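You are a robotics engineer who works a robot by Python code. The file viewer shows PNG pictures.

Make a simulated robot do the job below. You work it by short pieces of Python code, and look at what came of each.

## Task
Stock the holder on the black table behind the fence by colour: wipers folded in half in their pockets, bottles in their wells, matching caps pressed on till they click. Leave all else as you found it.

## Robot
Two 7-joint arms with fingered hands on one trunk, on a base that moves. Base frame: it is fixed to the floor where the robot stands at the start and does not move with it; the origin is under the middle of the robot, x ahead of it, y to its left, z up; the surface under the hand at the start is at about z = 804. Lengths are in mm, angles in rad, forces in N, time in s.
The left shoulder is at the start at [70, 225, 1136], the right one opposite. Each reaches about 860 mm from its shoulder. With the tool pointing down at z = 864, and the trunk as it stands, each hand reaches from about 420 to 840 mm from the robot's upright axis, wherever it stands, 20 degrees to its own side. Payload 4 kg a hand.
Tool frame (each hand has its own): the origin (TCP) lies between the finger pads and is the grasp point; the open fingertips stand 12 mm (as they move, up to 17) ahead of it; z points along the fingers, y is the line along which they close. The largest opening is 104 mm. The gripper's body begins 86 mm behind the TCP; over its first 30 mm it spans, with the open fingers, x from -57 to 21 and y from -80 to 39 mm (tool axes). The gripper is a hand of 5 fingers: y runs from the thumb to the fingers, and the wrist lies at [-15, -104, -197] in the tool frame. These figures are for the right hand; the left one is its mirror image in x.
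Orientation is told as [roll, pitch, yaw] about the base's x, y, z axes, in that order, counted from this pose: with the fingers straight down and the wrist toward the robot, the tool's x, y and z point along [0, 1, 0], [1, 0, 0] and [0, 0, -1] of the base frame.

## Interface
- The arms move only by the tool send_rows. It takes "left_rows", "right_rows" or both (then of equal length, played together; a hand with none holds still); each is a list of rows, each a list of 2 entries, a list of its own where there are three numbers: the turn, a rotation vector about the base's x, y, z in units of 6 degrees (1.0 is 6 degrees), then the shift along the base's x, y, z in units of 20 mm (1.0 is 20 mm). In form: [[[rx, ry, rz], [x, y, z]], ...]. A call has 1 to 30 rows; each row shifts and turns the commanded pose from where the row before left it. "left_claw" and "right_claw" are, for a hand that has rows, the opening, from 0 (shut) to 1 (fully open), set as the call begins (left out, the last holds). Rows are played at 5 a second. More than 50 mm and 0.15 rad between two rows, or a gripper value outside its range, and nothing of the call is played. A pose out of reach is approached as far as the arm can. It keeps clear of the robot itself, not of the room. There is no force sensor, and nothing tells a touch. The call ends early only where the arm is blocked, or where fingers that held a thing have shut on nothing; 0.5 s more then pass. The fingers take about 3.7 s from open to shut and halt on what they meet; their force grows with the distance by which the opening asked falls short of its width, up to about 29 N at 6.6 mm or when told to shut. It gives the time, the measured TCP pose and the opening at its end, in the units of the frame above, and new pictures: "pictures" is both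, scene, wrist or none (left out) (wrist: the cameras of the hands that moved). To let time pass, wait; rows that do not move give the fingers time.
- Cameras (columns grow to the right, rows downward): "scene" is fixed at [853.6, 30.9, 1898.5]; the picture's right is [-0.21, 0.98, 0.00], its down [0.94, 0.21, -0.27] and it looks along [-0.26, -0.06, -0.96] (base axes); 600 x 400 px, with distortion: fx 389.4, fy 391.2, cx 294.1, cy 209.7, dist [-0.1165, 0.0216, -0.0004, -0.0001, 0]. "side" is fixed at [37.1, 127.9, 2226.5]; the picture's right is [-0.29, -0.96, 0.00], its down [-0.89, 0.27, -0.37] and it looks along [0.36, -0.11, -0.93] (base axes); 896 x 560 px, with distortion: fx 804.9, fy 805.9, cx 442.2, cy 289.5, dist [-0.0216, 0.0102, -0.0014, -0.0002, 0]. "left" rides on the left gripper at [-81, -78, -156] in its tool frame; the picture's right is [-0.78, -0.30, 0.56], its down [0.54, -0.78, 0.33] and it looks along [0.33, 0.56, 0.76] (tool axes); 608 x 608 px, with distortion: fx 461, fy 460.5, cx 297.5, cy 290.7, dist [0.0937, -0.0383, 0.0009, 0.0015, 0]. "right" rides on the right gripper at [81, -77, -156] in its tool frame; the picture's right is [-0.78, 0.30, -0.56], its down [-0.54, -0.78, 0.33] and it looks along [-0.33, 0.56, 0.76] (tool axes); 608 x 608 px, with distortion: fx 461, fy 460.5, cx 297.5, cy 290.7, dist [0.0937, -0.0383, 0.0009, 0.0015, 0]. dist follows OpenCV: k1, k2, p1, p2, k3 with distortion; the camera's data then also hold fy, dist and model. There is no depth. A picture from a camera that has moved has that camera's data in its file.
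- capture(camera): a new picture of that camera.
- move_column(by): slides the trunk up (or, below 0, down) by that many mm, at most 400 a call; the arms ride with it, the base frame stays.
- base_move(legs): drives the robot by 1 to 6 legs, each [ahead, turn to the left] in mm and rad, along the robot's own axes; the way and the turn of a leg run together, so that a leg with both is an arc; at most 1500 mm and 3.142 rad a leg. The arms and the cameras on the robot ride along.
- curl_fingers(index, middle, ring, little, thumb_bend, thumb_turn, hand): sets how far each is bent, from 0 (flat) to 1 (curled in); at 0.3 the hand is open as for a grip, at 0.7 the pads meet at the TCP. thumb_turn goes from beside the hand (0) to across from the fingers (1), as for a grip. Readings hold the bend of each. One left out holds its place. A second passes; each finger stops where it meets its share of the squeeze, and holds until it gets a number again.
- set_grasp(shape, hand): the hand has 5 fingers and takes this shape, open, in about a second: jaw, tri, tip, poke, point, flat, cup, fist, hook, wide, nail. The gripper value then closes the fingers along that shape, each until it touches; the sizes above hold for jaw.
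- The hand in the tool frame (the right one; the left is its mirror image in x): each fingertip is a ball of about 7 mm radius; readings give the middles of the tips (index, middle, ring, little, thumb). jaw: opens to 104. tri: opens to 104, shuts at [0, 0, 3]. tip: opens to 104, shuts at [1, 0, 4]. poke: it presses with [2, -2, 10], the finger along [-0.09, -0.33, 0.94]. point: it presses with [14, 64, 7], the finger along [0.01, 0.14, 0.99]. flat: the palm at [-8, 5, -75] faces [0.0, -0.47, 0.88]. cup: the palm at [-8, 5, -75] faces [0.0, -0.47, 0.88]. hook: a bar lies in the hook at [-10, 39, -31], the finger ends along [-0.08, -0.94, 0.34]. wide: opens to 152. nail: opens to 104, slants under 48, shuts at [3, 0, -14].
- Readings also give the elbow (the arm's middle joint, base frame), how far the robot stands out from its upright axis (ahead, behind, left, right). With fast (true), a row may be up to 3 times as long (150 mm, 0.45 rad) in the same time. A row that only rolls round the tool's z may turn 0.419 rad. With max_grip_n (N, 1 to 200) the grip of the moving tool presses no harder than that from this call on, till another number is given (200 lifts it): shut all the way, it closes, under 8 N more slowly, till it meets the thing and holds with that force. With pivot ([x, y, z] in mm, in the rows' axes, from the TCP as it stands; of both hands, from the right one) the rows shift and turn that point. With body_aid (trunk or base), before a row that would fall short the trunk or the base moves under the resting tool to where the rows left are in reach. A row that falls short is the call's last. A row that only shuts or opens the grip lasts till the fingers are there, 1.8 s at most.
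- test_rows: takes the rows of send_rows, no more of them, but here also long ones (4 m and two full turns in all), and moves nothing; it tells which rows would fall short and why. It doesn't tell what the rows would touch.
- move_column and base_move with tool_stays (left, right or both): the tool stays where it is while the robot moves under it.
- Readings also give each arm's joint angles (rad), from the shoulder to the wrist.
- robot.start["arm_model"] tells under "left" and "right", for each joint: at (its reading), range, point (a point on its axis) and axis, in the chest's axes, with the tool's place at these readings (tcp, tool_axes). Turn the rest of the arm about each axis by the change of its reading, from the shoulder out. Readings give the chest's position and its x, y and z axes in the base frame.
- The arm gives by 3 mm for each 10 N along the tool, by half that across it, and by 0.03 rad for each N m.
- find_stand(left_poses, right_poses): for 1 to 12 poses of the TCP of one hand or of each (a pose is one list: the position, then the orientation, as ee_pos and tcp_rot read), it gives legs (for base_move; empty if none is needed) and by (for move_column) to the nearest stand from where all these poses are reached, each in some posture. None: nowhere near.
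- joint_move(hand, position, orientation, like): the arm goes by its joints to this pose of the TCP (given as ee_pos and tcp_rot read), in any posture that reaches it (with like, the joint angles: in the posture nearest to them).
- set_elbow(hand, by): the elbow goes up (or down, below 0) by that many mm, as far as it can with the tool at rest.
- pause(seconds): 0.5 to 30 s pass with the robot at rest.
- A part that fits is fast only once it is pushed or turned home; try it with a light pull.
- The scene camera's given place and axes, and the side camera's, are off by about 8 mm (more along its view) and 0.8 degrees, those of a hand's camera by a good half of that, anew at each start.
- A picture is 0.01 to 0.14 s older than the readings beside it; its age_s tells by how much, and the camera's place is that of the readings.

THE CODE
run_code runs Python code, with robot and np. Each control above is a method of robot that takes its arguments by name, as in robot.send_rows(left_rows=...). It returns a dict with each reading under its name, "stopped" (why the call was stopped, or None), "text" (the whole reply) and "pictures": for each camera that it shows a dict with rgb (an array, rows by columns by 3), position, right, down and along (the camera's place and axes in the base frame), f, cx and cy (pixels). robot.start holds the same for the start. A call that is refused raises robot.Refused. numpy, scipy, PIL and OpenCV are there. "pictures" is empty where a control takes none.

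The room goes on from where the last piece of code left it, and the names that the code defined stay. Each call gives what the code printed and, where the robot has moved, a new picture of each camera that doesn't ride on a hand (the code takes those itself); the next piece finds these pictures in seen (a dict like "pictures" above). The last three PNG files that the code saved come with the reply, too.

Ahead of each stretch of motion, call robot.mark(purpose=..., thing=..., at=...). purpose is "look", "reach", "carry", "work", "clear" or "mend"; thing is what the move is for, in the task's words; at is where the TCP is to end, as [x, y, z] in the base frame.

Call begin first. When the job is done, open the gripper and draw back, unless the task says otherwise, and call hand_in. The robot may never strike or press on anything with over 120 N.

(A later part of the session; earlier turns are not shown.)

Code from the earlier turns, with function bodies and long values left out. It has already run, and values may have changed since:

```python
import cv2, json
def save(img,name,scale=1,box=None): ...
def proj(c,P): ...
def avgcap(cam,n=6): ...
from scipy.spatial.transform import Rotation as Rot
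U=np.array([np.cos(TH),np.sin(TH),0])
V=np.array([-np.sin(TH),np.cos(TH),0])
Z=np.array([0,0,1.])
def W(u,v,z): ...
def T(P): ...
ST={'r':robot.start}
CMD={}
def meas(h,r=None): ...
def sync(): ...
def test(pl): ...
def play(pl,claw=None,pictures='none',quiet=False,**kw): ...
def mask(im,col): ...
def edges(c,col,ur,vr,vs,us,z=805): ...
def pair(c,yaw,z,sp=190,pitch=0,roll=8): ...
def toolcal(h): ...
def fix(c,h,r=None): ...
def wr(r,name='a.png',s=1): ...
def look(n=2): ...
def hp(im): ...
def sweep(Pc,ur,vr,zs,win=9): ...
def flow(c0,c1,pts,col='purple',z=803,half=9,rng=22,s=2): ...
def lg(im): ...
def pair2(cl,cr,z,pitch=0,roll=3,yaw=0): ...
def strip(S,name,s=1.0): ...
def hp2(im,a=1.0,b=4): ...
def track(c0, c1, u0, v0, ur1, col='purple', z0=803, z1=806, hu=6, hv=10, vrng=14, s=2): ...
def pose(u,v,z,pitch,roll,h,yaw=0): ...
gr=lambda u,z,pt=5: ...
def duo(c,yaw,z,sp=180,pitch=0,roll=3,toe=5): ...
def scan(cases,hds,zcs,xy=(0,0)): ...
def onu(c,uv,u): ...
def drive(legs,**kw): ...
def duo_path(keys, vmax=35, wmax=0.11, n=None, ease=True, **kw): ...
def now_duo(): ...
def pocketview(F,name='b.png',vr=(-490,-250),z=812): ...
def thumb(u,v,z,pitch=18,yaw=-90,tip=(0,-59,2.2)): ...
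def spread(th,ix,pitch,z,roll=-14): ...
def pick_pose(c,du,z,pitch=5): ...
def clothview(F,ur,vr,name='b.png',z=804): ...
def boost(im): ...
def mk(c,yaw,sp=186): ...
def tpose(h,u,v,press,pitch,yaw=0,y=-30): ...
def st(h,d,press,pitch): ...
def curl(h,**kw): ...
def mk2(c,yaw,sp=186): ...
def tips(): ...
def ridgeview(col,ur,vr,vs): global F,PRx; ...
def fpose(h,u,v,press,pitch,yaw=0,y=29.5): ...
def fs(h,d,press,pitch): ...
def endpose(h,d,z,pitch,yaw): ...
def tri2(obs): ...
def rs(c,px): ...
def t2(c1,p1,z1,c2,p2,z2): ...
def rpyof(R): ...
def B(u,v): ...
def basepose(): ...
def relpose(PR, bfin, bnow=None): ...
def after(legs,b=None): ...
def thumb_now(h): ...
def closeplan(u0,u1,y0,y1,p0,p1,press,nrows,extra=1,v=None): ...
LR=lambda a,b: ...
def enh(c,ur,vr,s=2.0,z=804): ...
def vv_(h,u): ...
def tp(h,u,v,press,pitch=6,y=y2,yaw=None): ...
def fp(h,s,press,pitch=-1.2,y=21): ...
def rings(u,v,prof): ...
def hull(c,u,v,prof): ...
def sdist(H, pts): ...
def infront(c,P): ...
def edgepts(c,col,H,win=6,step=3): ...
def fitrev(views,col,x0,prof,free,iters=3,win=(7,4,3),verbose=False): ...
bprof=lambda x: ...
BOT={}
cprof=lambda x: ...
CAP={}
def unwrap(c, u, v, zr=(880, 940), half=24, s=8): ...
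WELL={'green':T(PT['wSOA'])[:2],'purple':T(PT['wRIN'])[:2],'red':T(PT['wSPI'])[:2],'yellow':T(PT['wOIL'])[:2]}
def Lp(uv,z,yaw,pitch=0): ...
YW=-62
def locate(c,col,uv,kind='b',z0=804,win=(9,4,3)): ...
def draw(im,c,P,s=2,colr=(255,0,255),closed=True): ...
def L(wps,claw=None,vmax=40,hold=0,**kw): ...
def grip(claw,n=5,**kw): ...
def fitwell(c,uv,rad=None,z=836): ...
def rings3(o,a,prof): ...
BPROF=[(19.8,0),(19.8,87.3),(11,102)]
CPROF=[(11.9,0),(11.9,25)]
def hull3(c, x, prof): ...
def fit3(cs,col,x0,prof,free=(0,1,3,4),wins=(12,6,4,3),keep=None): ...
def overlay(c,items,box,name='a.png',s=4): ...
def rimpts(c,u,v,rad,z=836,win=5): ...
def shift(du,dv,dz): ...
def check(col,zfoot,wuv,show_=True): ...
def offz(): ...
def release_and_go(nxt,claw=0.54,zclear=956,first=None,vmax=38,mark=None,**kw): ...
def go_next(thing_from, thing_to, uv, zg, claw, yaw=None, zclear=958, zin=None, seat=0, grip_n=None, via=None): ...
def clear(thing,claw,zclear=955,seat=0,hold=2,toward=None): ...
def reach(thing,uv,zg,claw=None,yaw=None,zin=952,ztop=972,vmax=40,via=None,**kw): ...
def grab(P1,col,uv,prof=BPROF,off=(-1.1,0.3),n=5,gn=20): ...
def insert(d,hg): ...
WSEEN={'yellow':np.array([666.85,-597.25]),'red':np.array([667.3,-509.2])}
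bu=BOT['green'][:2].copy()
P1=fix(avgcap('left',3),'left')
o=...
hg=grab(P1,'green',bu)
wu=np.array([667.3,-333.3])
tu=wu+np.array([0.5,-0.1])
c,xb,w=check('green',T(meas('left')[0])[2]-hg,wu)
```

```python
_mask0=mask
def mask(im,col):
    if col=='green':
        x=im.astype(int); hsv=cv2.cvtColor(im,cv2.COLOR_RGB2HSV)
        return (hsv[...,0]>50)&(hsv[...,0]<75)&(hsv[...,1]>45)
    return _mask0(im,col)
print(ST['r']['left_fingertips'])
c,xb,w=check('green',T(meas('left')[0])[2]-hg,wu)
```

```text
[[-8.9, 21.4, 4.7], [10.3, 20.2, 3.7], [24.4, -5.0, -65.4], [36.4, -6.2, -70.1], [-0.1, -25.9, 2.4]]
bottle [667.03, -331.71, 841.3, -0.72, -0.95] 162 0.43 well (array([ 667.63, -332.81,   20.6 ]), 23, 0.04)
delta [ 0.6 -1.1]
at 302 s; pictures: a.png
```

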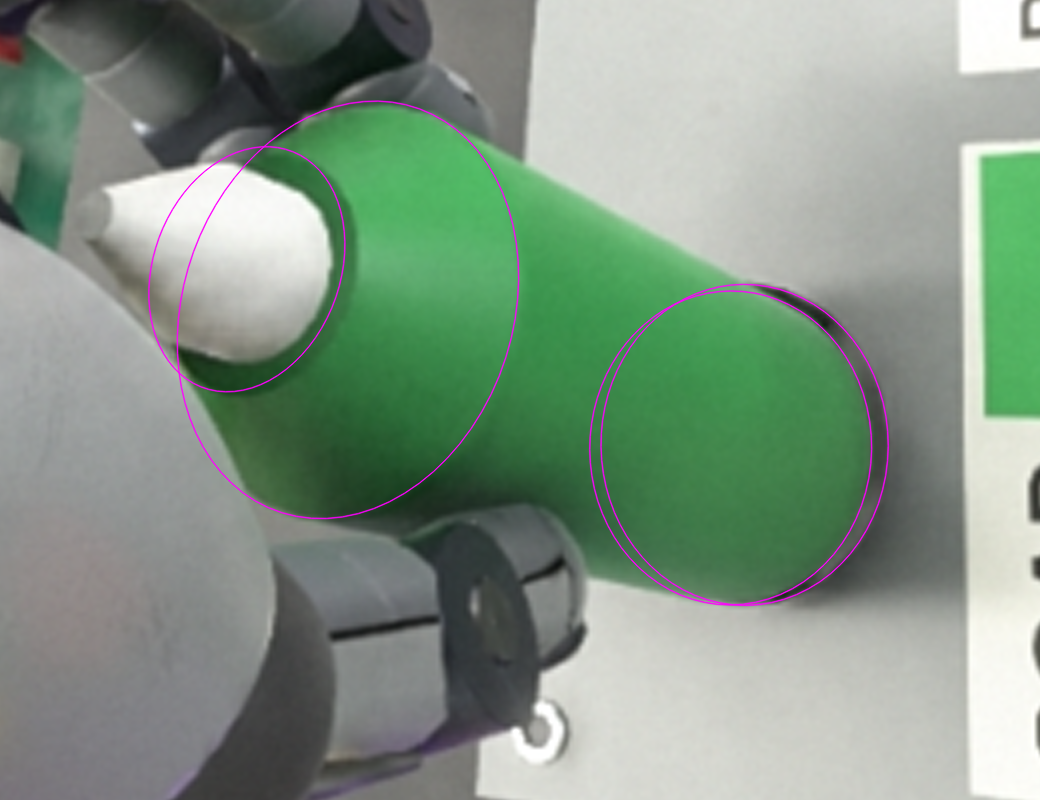

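```python
print(fit3(c,'green',xb,BPROF,free=(0,1,2,3,4),wins=(4,3))[:3])
WSEEN['green']=w[0][:2]; print('RINSE',fitwell(c,(667,-421.5),20.6))
ok=insert((0.3,-1.1),hg)
if ok:
    clear('green bottle',0.54,toward=(500,-500))
cG=fix(avgcap('left',3),'left'); save(cG['rgb'],'a.png',1.3)
print('green in well',fit3(cG,'green',[*WSEEN['green'],807,0,0],[(19.8,45),(19.8,87.3),(11,102)],free=(0,1,2))[:3]); print('RINSE',fitwell(cG,(667,-421.5),20.6))
```

```text
(array([ 667.7 , -331.84,  839.53,   -0.85,   -0.96]), 170, 0.29)
RINSE (array([ 668.11, -419.39,   20.6 ]), 140, 0.09)
t 303.1 stopped None base [112.4, -98.1, -0.709] chest z 1200.9
  left T [ 668.6 -334.8  903.7] off [ 0.5 -0.3 -0.7] rot off [ 0.1  0.1 -0. ] w 27.7 q [0.08, 1.834, -0.63, 2.028, 0.981, -0.44, 0.897] elbow [ 594.   18. 1276.]
t 304.4 stopped None base [112.4, -98.1, -0.709] chest z 1200.9
  left T [ 668.6 -335.1  879.9] off [ 0.5 -0.6  0.5] rot off [ 0.1  0.1 -0. ] w 27.6 q [0.079, 1.759, -0.651, 1.998, 0.897, -0.452, 0.92] elbow [ 599.   18. 1252.]
t 307.1 stopped None base [112.4, -98.1, -0.709] chest z 1200.4
  left T [ 665.9 -337.3  954. ] off [-0.1 -0.7 -1. ] rot off [ 0.1  0.1 -0. ] w 57.8 q [0.07, 1.993, -0.567, 2.072, 1.19, -0.407, 0.824] elbow [ 579.   13. 1327.]
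green in well (array([ 668.72, -333.68,  806.14,    0.  ,    0.  ]), 89, 0.07)
RINSE (array([ 668.18, -419.76,   20.6 ]), 142, 0.06)
at 307 s; pictures: scene, side, a.png
```

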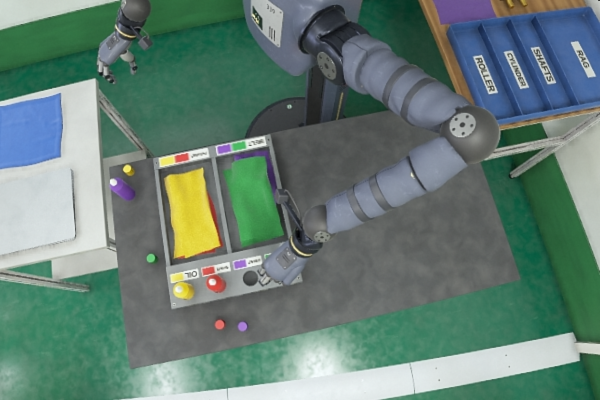

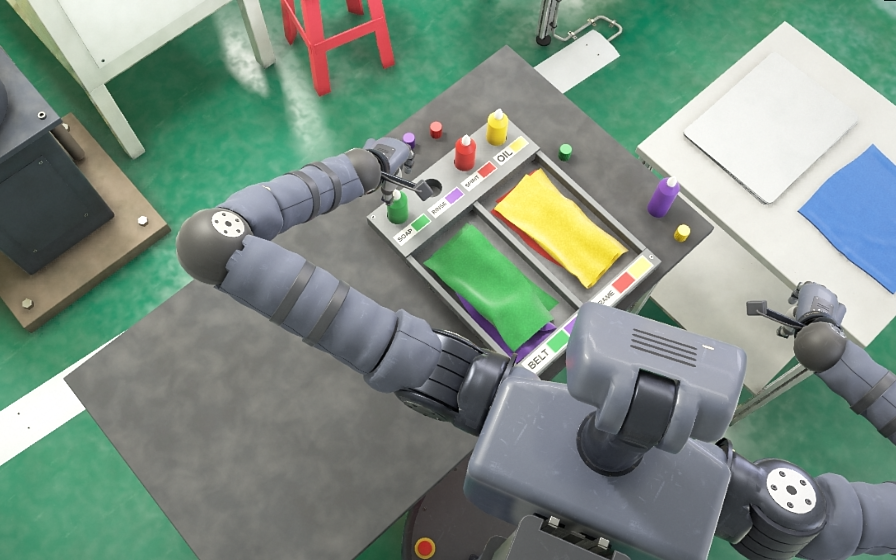

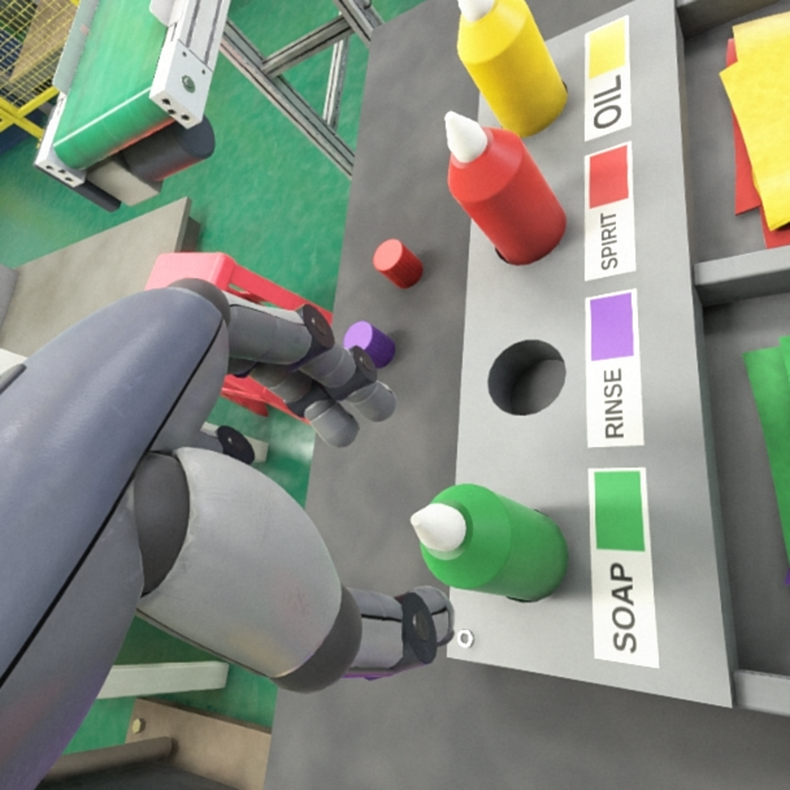

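```python
import inspect
print(BPROF); print(CPROF); print(BOT,CAP,WELL,WSEEN)
print(T(meas('left')[0]))
```

```text
[(19.8, 0), (19.8, 87.3), (11, 102)]
[(11.9, 0), (11.9, 25)]
{'red': array([ 498.56946375, -722.52165244,   19.67515721,  891.9245172 ,
         12.1385283 ,  904.8371411 ]), 'green': array([ 424.9       , -722.3       ,   19.47341636,  891.57264173,
          6.67278103,  911.92864532]), 'purple': array([ 344.6       , -737.8       ,   19.62569028,  891.65137255,
        -11.53840121,  904.98166362]), 'yellow': array([ 791.5, -389.9,   19.6,  891.7,   11. ,  905. ])} {'green': array([ 554.77158196, -683.00588528,   11.66757285,  829.45220906]), 'yellow': array([ 276.19073946, -726.80895367,   12.44970031,  827.06591971]), 'red': array([ 771.2, -523.5,   12. ,  828.5]), 'purple': array([ 787.6       , -465.3       ,   11.75261506,  828.35886213])} {'green': array([ 668.08904092, -330.90157558]), 'purple': array([ 668.68061675, -419.19764869]), 'red': array([ 668.69587432, -506.85767395]), 'yellow': array([ 668.03449681, -594.06678665])} {'yellow': array([ 666.85, -597.25]), 'red': array([ 667.3, -509.2]), 'green': array([ 667.63, -332.81])}
[ 665.87656395 -337.30502752  954.        ]
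at 307 s; pictures: none, as the robot has not moved
```

```python
C=look(2)
save(cv2.resize(C['side']['rgb'],None,fx=1.5,fy=1.5,interpolation=cv2.INTER_CUBIC),'a.png')
save(cv2.resize(C['scene']['rgb'],None,fx=2,fy=2,interpolation=cv2.INTER_CUBIC),'b.png')
print(ST['r']['left_width'],ST['r']['left_shape'],ST['r']['left_fingertips'])
```

```text
57.8 tri [[-9.2, 35.1, 5.1], [8.5, 35.7, 4.4], [25.5, -6.5, -56.2], [35.8, -8.7, -62.4], [0.4, -35.3, 3.1]]
at 307 s; pictures: a.png, b.png
```

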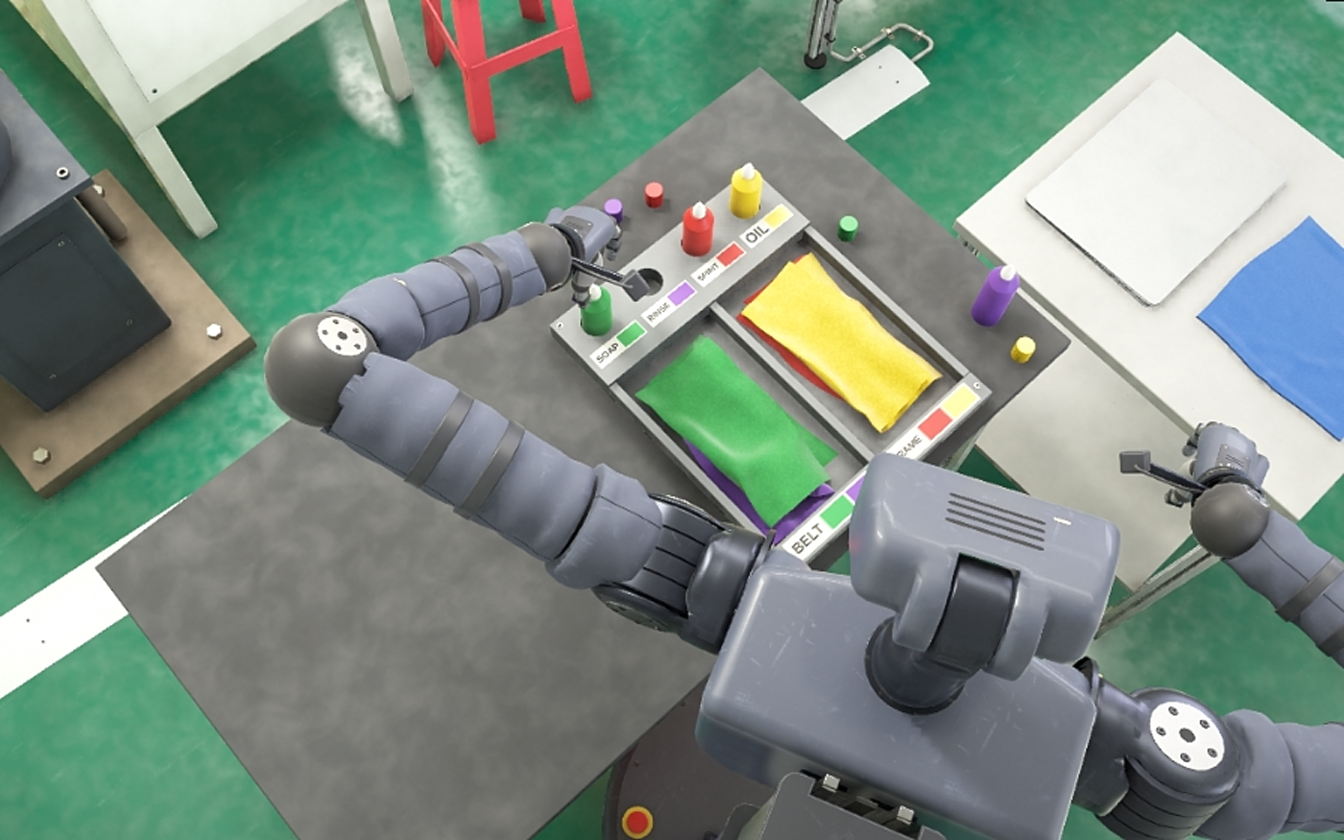

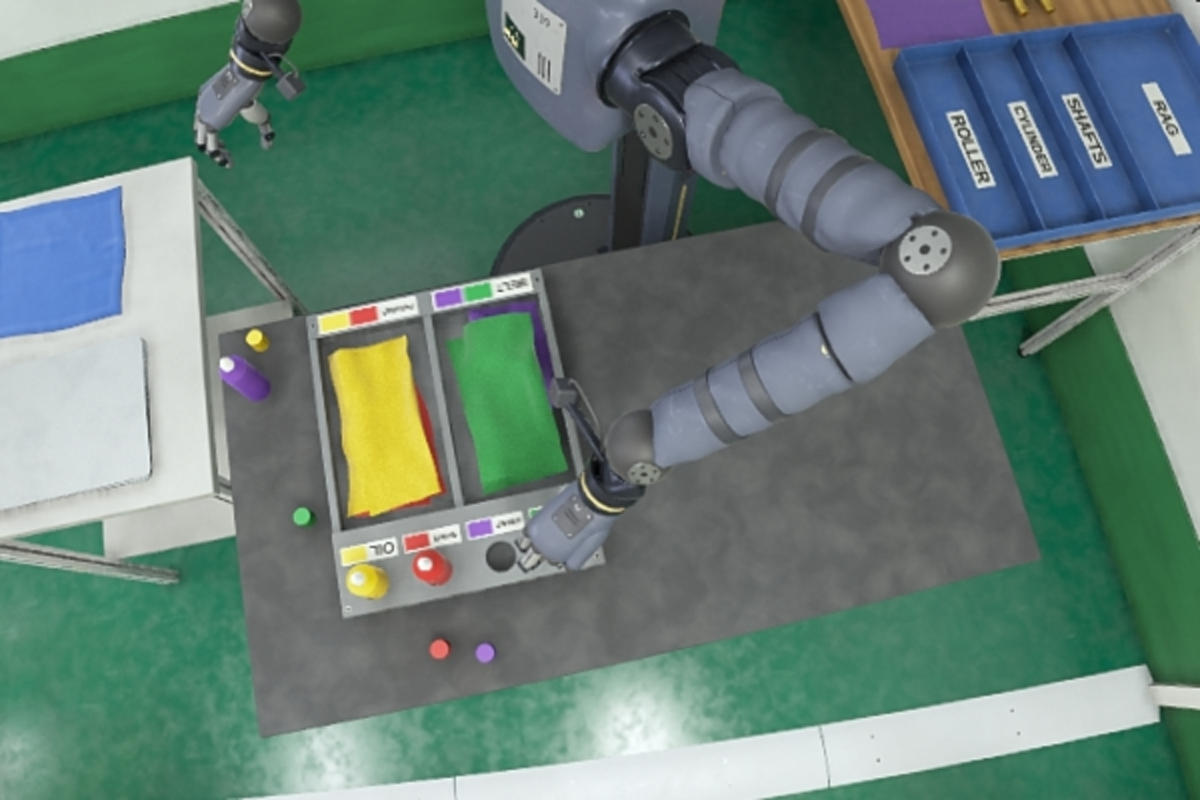

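```python
bu=np.array(BOT['purple'][:2])
r=reach('purple bottle',bu+[0.7,0.3],877,ztop=968)
P1=fix(avgcap('left',3),'left')
save(P1['rgb'],'a.png')
print(fit3(P1,'purple',[bu[0],bu[1],804,0,0],BPROF,free=(0,1))[:3])
```

```text
t 312.3 stopped None base [112.4, -98.1, -0.709] chest z 1200.4
  left T [ 345.1 -737.9  876.3] off [-0.2 -0.4 -0.7] rot off [ 0.1  0.1 -0. ] w 57.8 q [1.093, 0.154, -1.192, 1.225, 0.473, -1.326, 1.056] elbow [ 450. -362. 1055.]
(array([ 343.19, -736.78,  804.  ,    0.  ,    0.  ]), 193, 0.32)
at 312 s; pictures: scene, side, a.png
```

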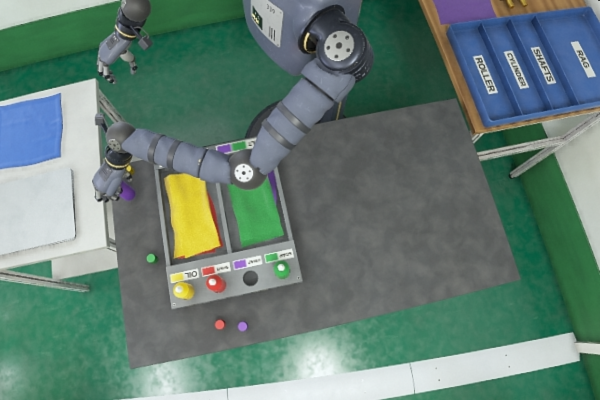

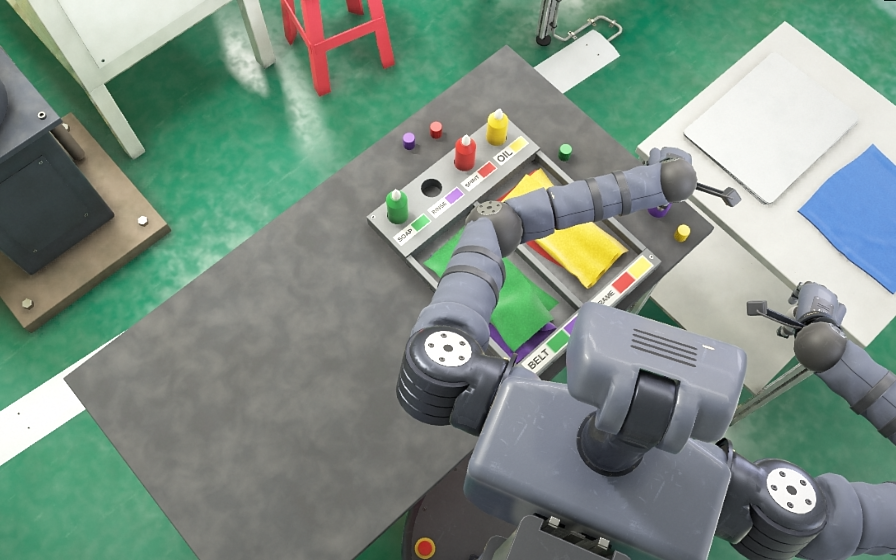

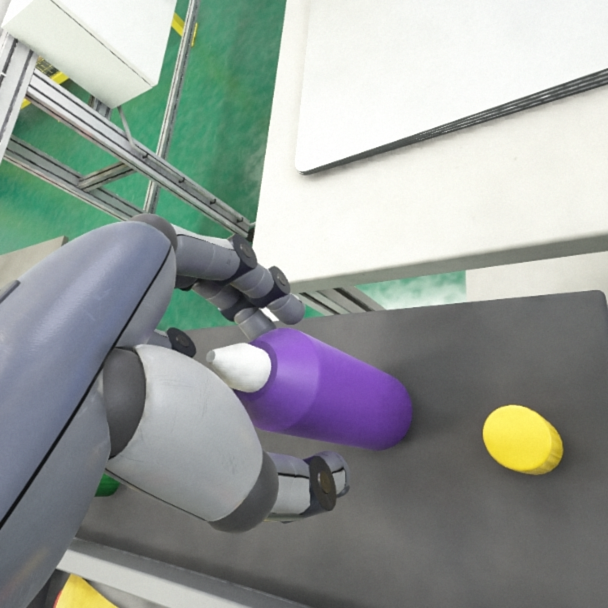

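```python
oy=fit3(P1,'yellow',[*CAP['yellow'][:2],804,0,0],CPROF,free=(0,1)); print('yellow cap',oy[:3])
hg=grab(P1,'purple',bu); print('hg',hg)
wu=np.array([667.5,-421.0]); tu=wu+[0.6,0]
p=T(CMD['left'][0])
robot.mark(purpose='carry',thing='purple bottle',at=[float(x) for x in W(*tu,807+hg)])
r=L([Lp(p[:2]+[1,1],905,YW),Lp(p[:2]+[40,55],936,YW),Lp([540,-490],938,YW),Lp([620,-430],934,YW),Lp(tu+[-9,-1],926,YW),Lp(tu,915,YW)])
c,xb,w=check('purple',T(meas('left')[0])[2]-hg,wu)
save(c['rgb'],'b.png')
```

```text
yellow cap (array([ 272.72, -726.01,  804.  ,    0.  ,    0.  ]), 117, 0.22)
  found (array([ 343.19, -736.78,  804.  ,    0.  ,    0.  ]), 193, 0.32) shift [-0.8  0.9]
t 313.8 stopped None base [112.4, -98.1, -0.709] chest z 1200.4
  left T [ 344.7 -737.   876. ] off [ 0.2 -0.4 -1. ] rot off [ 0.1  0.1 -0. ] w 31.4 q [1.091, 0.155, -1.194, 1.232, 0.471, -1.328, 1.059] elbow [ 451. -361. 1055.]
hg 72.0
t 317.3 stopped None base [112.4, -98.1, -0.709] chest z 1201.5
  left T [ 668.2 -421.7  914.2] off [ 0.1 -0.7 -0.8] rot off [ 0.   0.3 -0.1] w 27.6 q [0.735, 1.433, -0.941, 1.887, 1.031, -0.864, 0.654] elbow [ 613.  -17. 1164.]
bottle [669.16, -420.15, 842.2, -2.98, -0.41] 115 0.25 well (array([ 667.13, -421.24,   20.6 ]), 65, 0.08)
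delta [-2.03 -1.09]
at 317 s; pictures: scene, side, a.png, b.png
```

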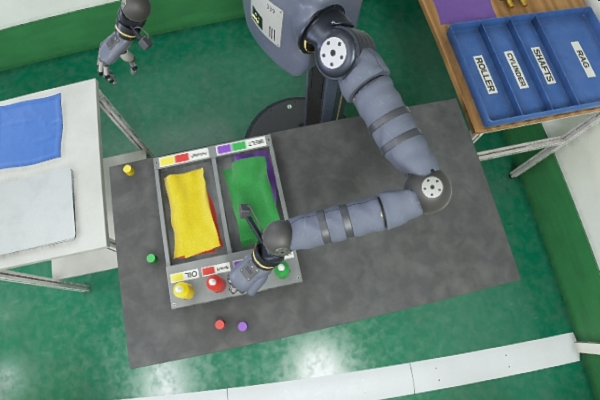

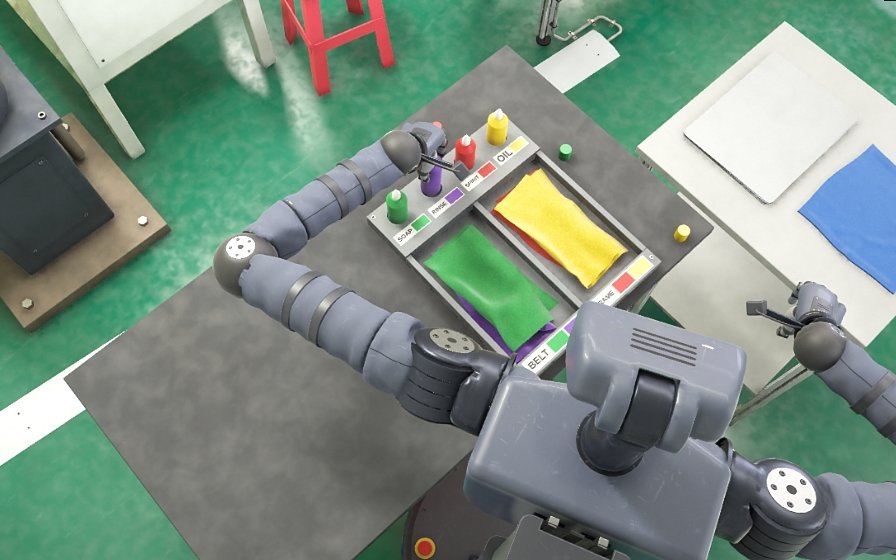

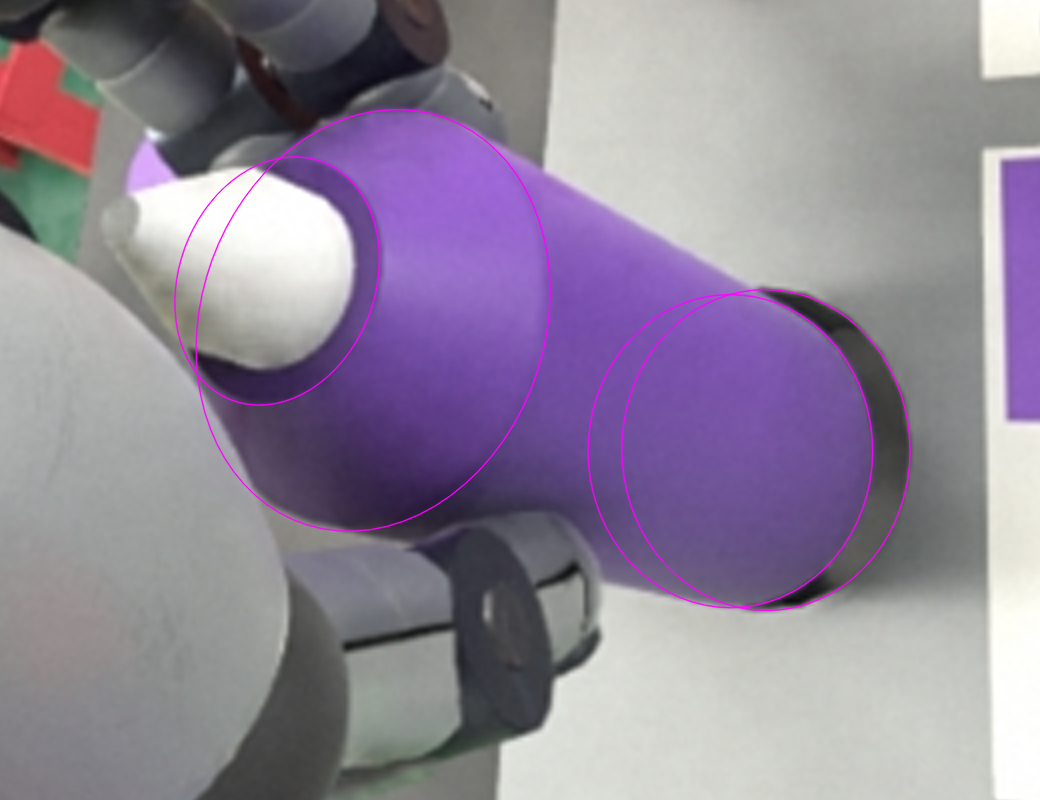

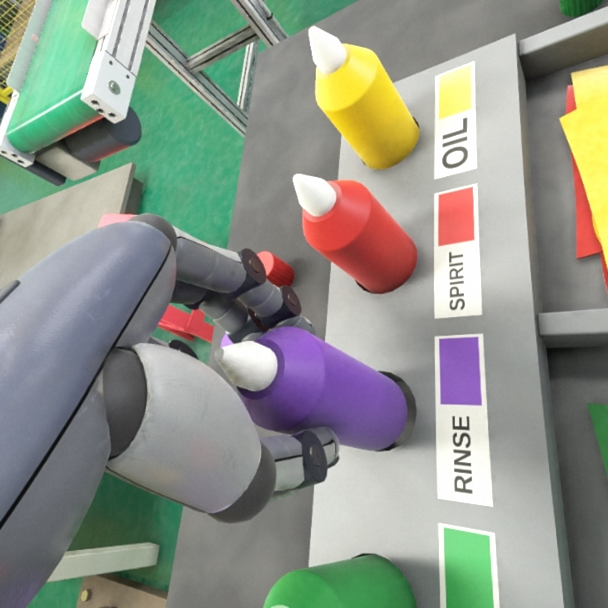

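```python
def upright(x,d=(0,0),dz=0,frac=1.0):
    a=Z+np.tan(np.radians(x[3]))*U+np.tan(np.radians(x[4]))*V; a/=np.linalg.norm(a)
    rv=np.cross(a,Z); Rr=Rot.from_rotvec(rv/np.linalg.norm(rv)*np.arcsin(np.linalg.norm(rv))*frac).as_matrix()
    f=W(*x[:3]); P,R=CMD['left']
    return (f+Rr@(P-f)+d[0]*U+d[1]*V+dz*Z,Rr@R)
d=w[0][:2]-xb[:2]
q1=upright(xb,d,-3,0.85); q2=(q1[0]-8*Z,q1[1])
r=L([q1,q2],vmax=4)
print('off',offz())
if offz()<0.8:
    r=L([shift(0,0,807+hg-T(CMD['left'][0])[2])],vmax=9)
c=fix(avgcap('left',3),'left'); save(c['rgb'],'a.png')
print(fit3(c,'purple',[667.3,-421,807,0,0],BPROF,keep=None)[:3])
```

```text
t 318.7 stopped None base [112.4, -98.1, -0.709] chest z 1201.5
  left T [ 669.1 -422.3  903.4] off [-0.2 -0.7 -0.6] rot off [ 0.1 -0.  -0.1] w 27.6 q [0.719, 1.426, -0.946, 1.85, 1.077, -0.824, 0.625] elbow [ 614.  -18. 1161.]
off -0.5795372537280628
t 319.9 stopped None base [112.4, -98.1, -0.709] chest z 1201.5
  left T [ 669.4 -422.6  879.6] off [ 0.2 -0.9  0.6] rot off [ 0.  -0.1 -0.1] w 27.6 q [0.682, 1.4, -0.965, 1.82, 1.031, -0.775, 0.644] elbow [ 613.  -22. 1153.]
(array([ 678.24, -425.78,  807.  ,   -7.73,    2.71]), 118, 0.43)
at 320 s; pictures: scene, side, a.png
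```

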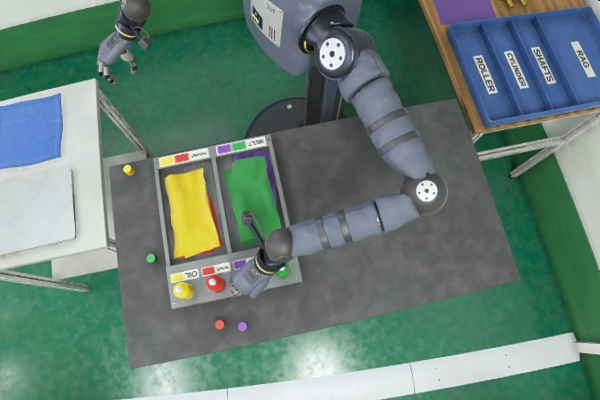

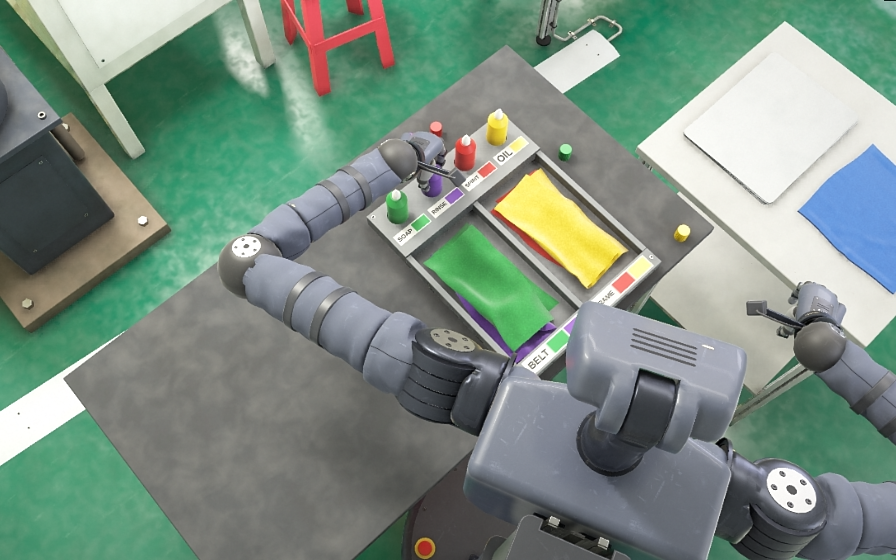

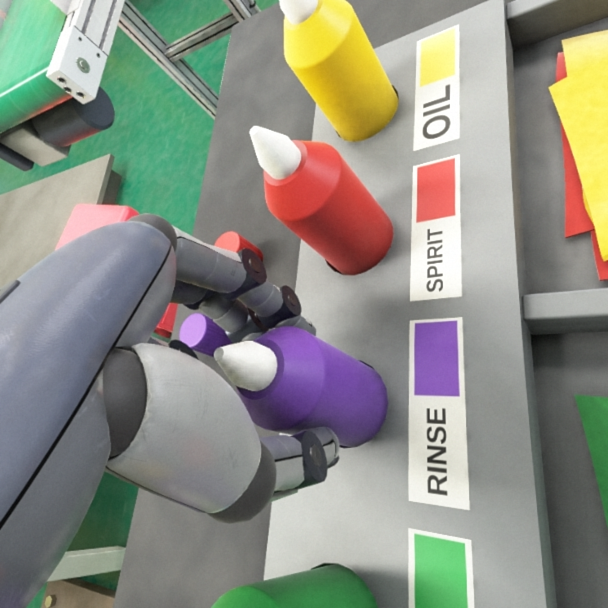

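```python
cu=np.array(CAP['purple'][:2])
clear('purple bottle',0.53,toward=cu)
c=fix(avgcap('left',3),'left'); PB=c
print('cap',fit3(c,'purple',[*cu,804,0,0],CPROF,free=(0,1))[:3])
save(c['rgb'],'b.png')
ims=[unwrap(c,*uv,zr=(880,940)) for uv in [(667.3,-421.2),(667.5,-509.7),(668,-596.6)]]
save(np.hstack(ims),'a.png')
```

```text
t 322.5 stopped None base [112.4, -98.1, -0.709] chest z 1201.5
  left T [ 672.5 -422.8  954.4] off [ 0.4 -0.1 -0.6] rot off [ 0.1 -0.  -0.1] w 54.7 q [0.784, 1.454, -0.873, 1.873, 1.18, -0.939, 0.564] elbow [ 614.  -14. 1172.]
cap (array([ 786.26, -465.57,  804.  ,    0.  ,    0.  ]), 54, 0.3)
at 323 s; pictures: scene, side, b.png, a.png
```

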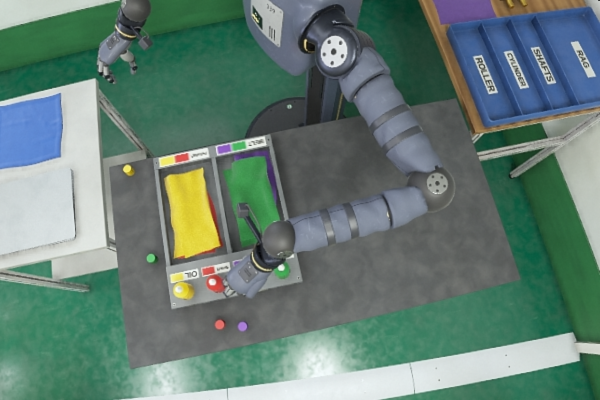

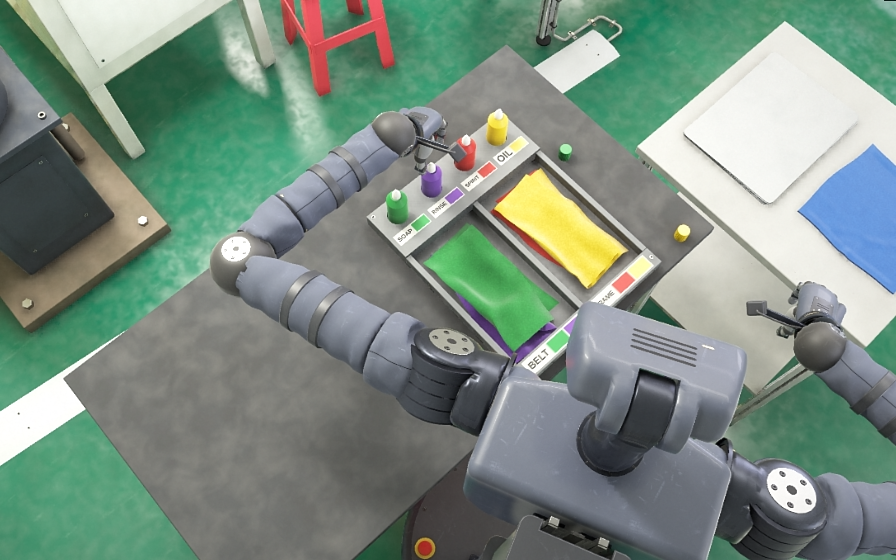

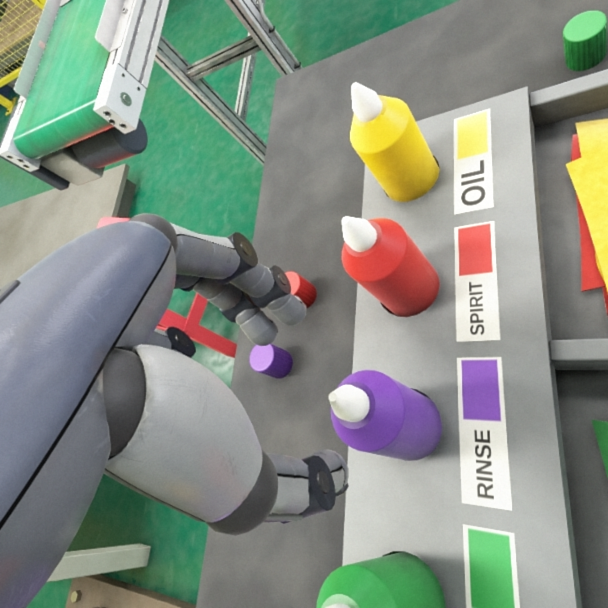

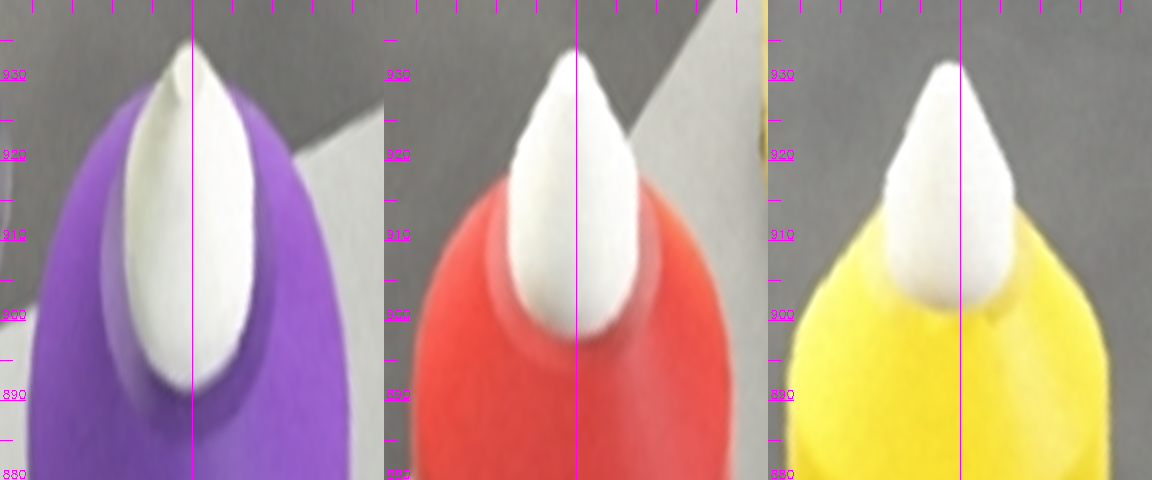

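```python
cu=np.array([786.5,-465.5]); tu=cu+[1.0,-0.3]
robot.mark(purpose='reach',thing='purple cap',at=[float(x) for x in W(*tu,823)])
r=L([Lp([725,-442],950,YW),Lp([772,-460],905,YW),Lp(tu,855,YW),Lp(tu,823.5,YW)],0.42,vmax=32)
P1=fix(avgcap('left',3),'left')
o=fit3(P1,'purple',[*cu,804,0,0],CPROF,free=(0,1)); print(o[:3])
save(P1['rgb'],'b.png')
q=proj(P1,W(*o[0][:3]))[0].astype(int)
overlay(P1,[(o[0],CPROF)],(q[0]-130,q[1]-110,q[0]+90,q[1]+110))
print(r['left_fingertips'])
```

```text
t 324.8 stopped None base [112.4, -98.1, -0.709] chest z 1201.5
  left T [ 787.8 -466.3  823.1] off [ 0.3 -0.5 -0.4] rot off [-0.1  0.2 -0.1] w 43.5 q [0.773, 1.094, -0.93, 1.178, 1.246, -0.714, 0.084] elbow [ 609. -101. 1092.]
(array([ 786.14, -467.34,  804.  ,    0.  ,    0.  ]), 116, 0.28)
[[-9.6, 29.2, 4.5], [7.6, 28.4, 3.5], [24.6, -7.5, -55.0], [35.8, -8.1, -61.3], [-0.6, -30.5, 3.1]]
at 325 s; pictures: scene, side, b.png, a.png
```

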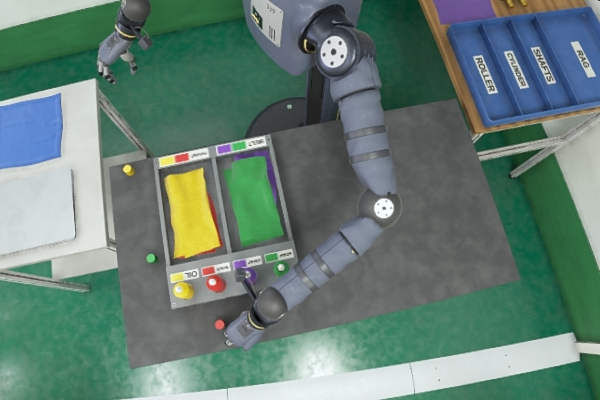

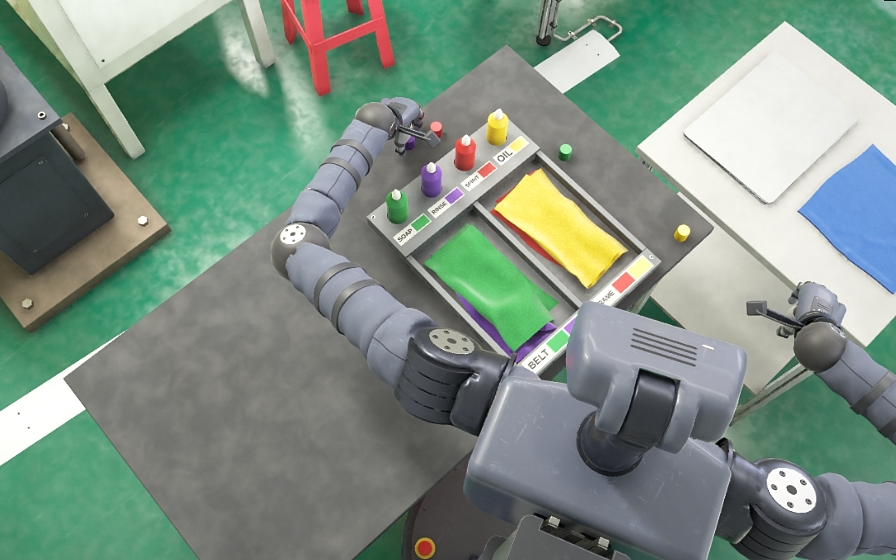

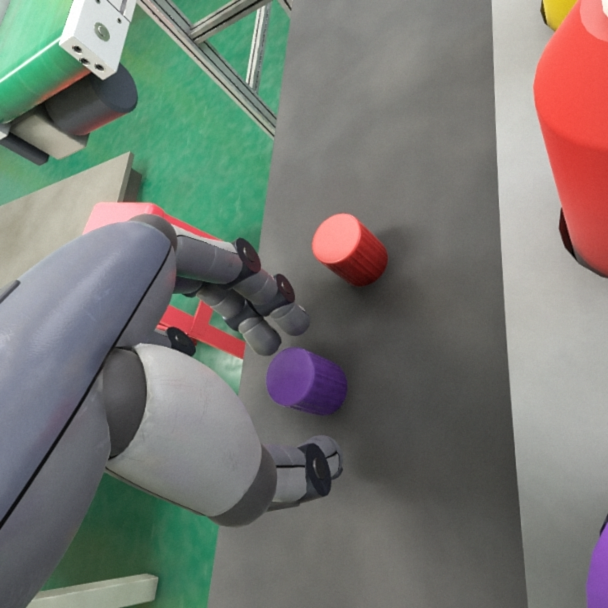

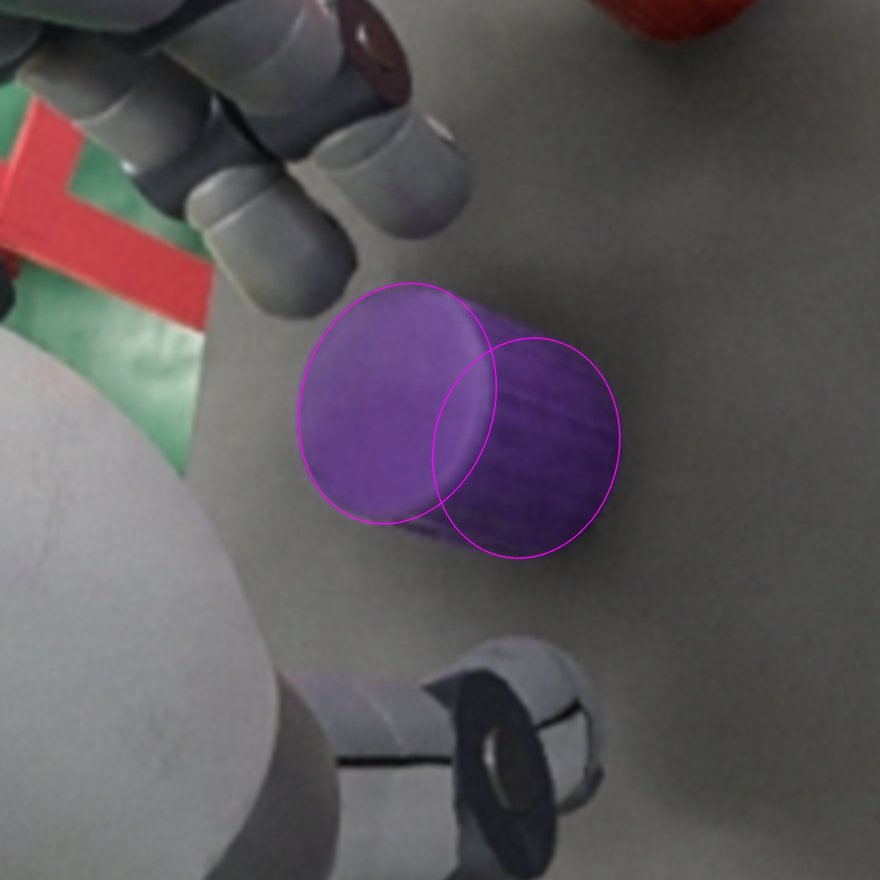

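```python
orr=fit3(P1,'red',[*CAP['red'][:2],804,0,0],CPROF,free=(0,1)); print('red cap',orr[:3])
print('bottle',fit3(PB,'purple',[667.3,-421.2,807,0,0],[(19.8,45),(19.8,87.3),(11,102)],free=(0,1),keep=lambda e:e[:,0]<400)[:3])
hg=grab(P1,'purple',cu,prof=CPROF,gn=200,n=5); print('hg',hg, ST['r']['left_fingertips'])
c=fix(avgcap('left',3),'left'); save(c['rgb'],'b.png')
p=T(meas('left')[0]); o=fit3(c,'purple',[p[0]-1,p[1],804,0,0],CPROF); print(o[:3])
q=proj(c,W(*o[0][:3]))[0].astype(int)
overlay(c,[(o[0],CPROF)],(q[0]-130,q[1]-110,q[0]+90,q[1]+110))
```

```text
red cap (array([ 769.85, -525.05,  804.  ,    0.  ,    0.  ]), 112, 0.38)
bottle (array([ 667.83, -420.8 ,  807.  ,    0.  ,    0.  ]), 65, 0.13)
  found (array([ 786.14, -467.34,  804.  ,    0.  ,    0.  ]), 116, 0.28) shift [-0.5 -1.4]
t 326.3 stopped None base [112.4, -98.1, -0.709] chest z 1201.5
  left T [ 787.3 -467.8  822.8] off [ 0.3 -0.6 -0.7] rot off [-0.1  0.2 -0.1] w 16.5 q [0.775, 1.091, -0.93, 1.176, 1.243, -0.716, 0.086] elbow [ 609. -102. 1091.]
hg 18.799999999999955 [[-9.2, 14.8, 3.5], [9.4, 13.5, 3.8], [25.1, -7.7, -57.8], [36.0, -8.1, -63.7], [-0.3, -14.9, 1.3]]
(array([ 786.01, -465.95,  804.  ,    3.93,   -4.76]), 96, 0.28)
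at 326 s; pictures: scene, side, b.png, a.png
```

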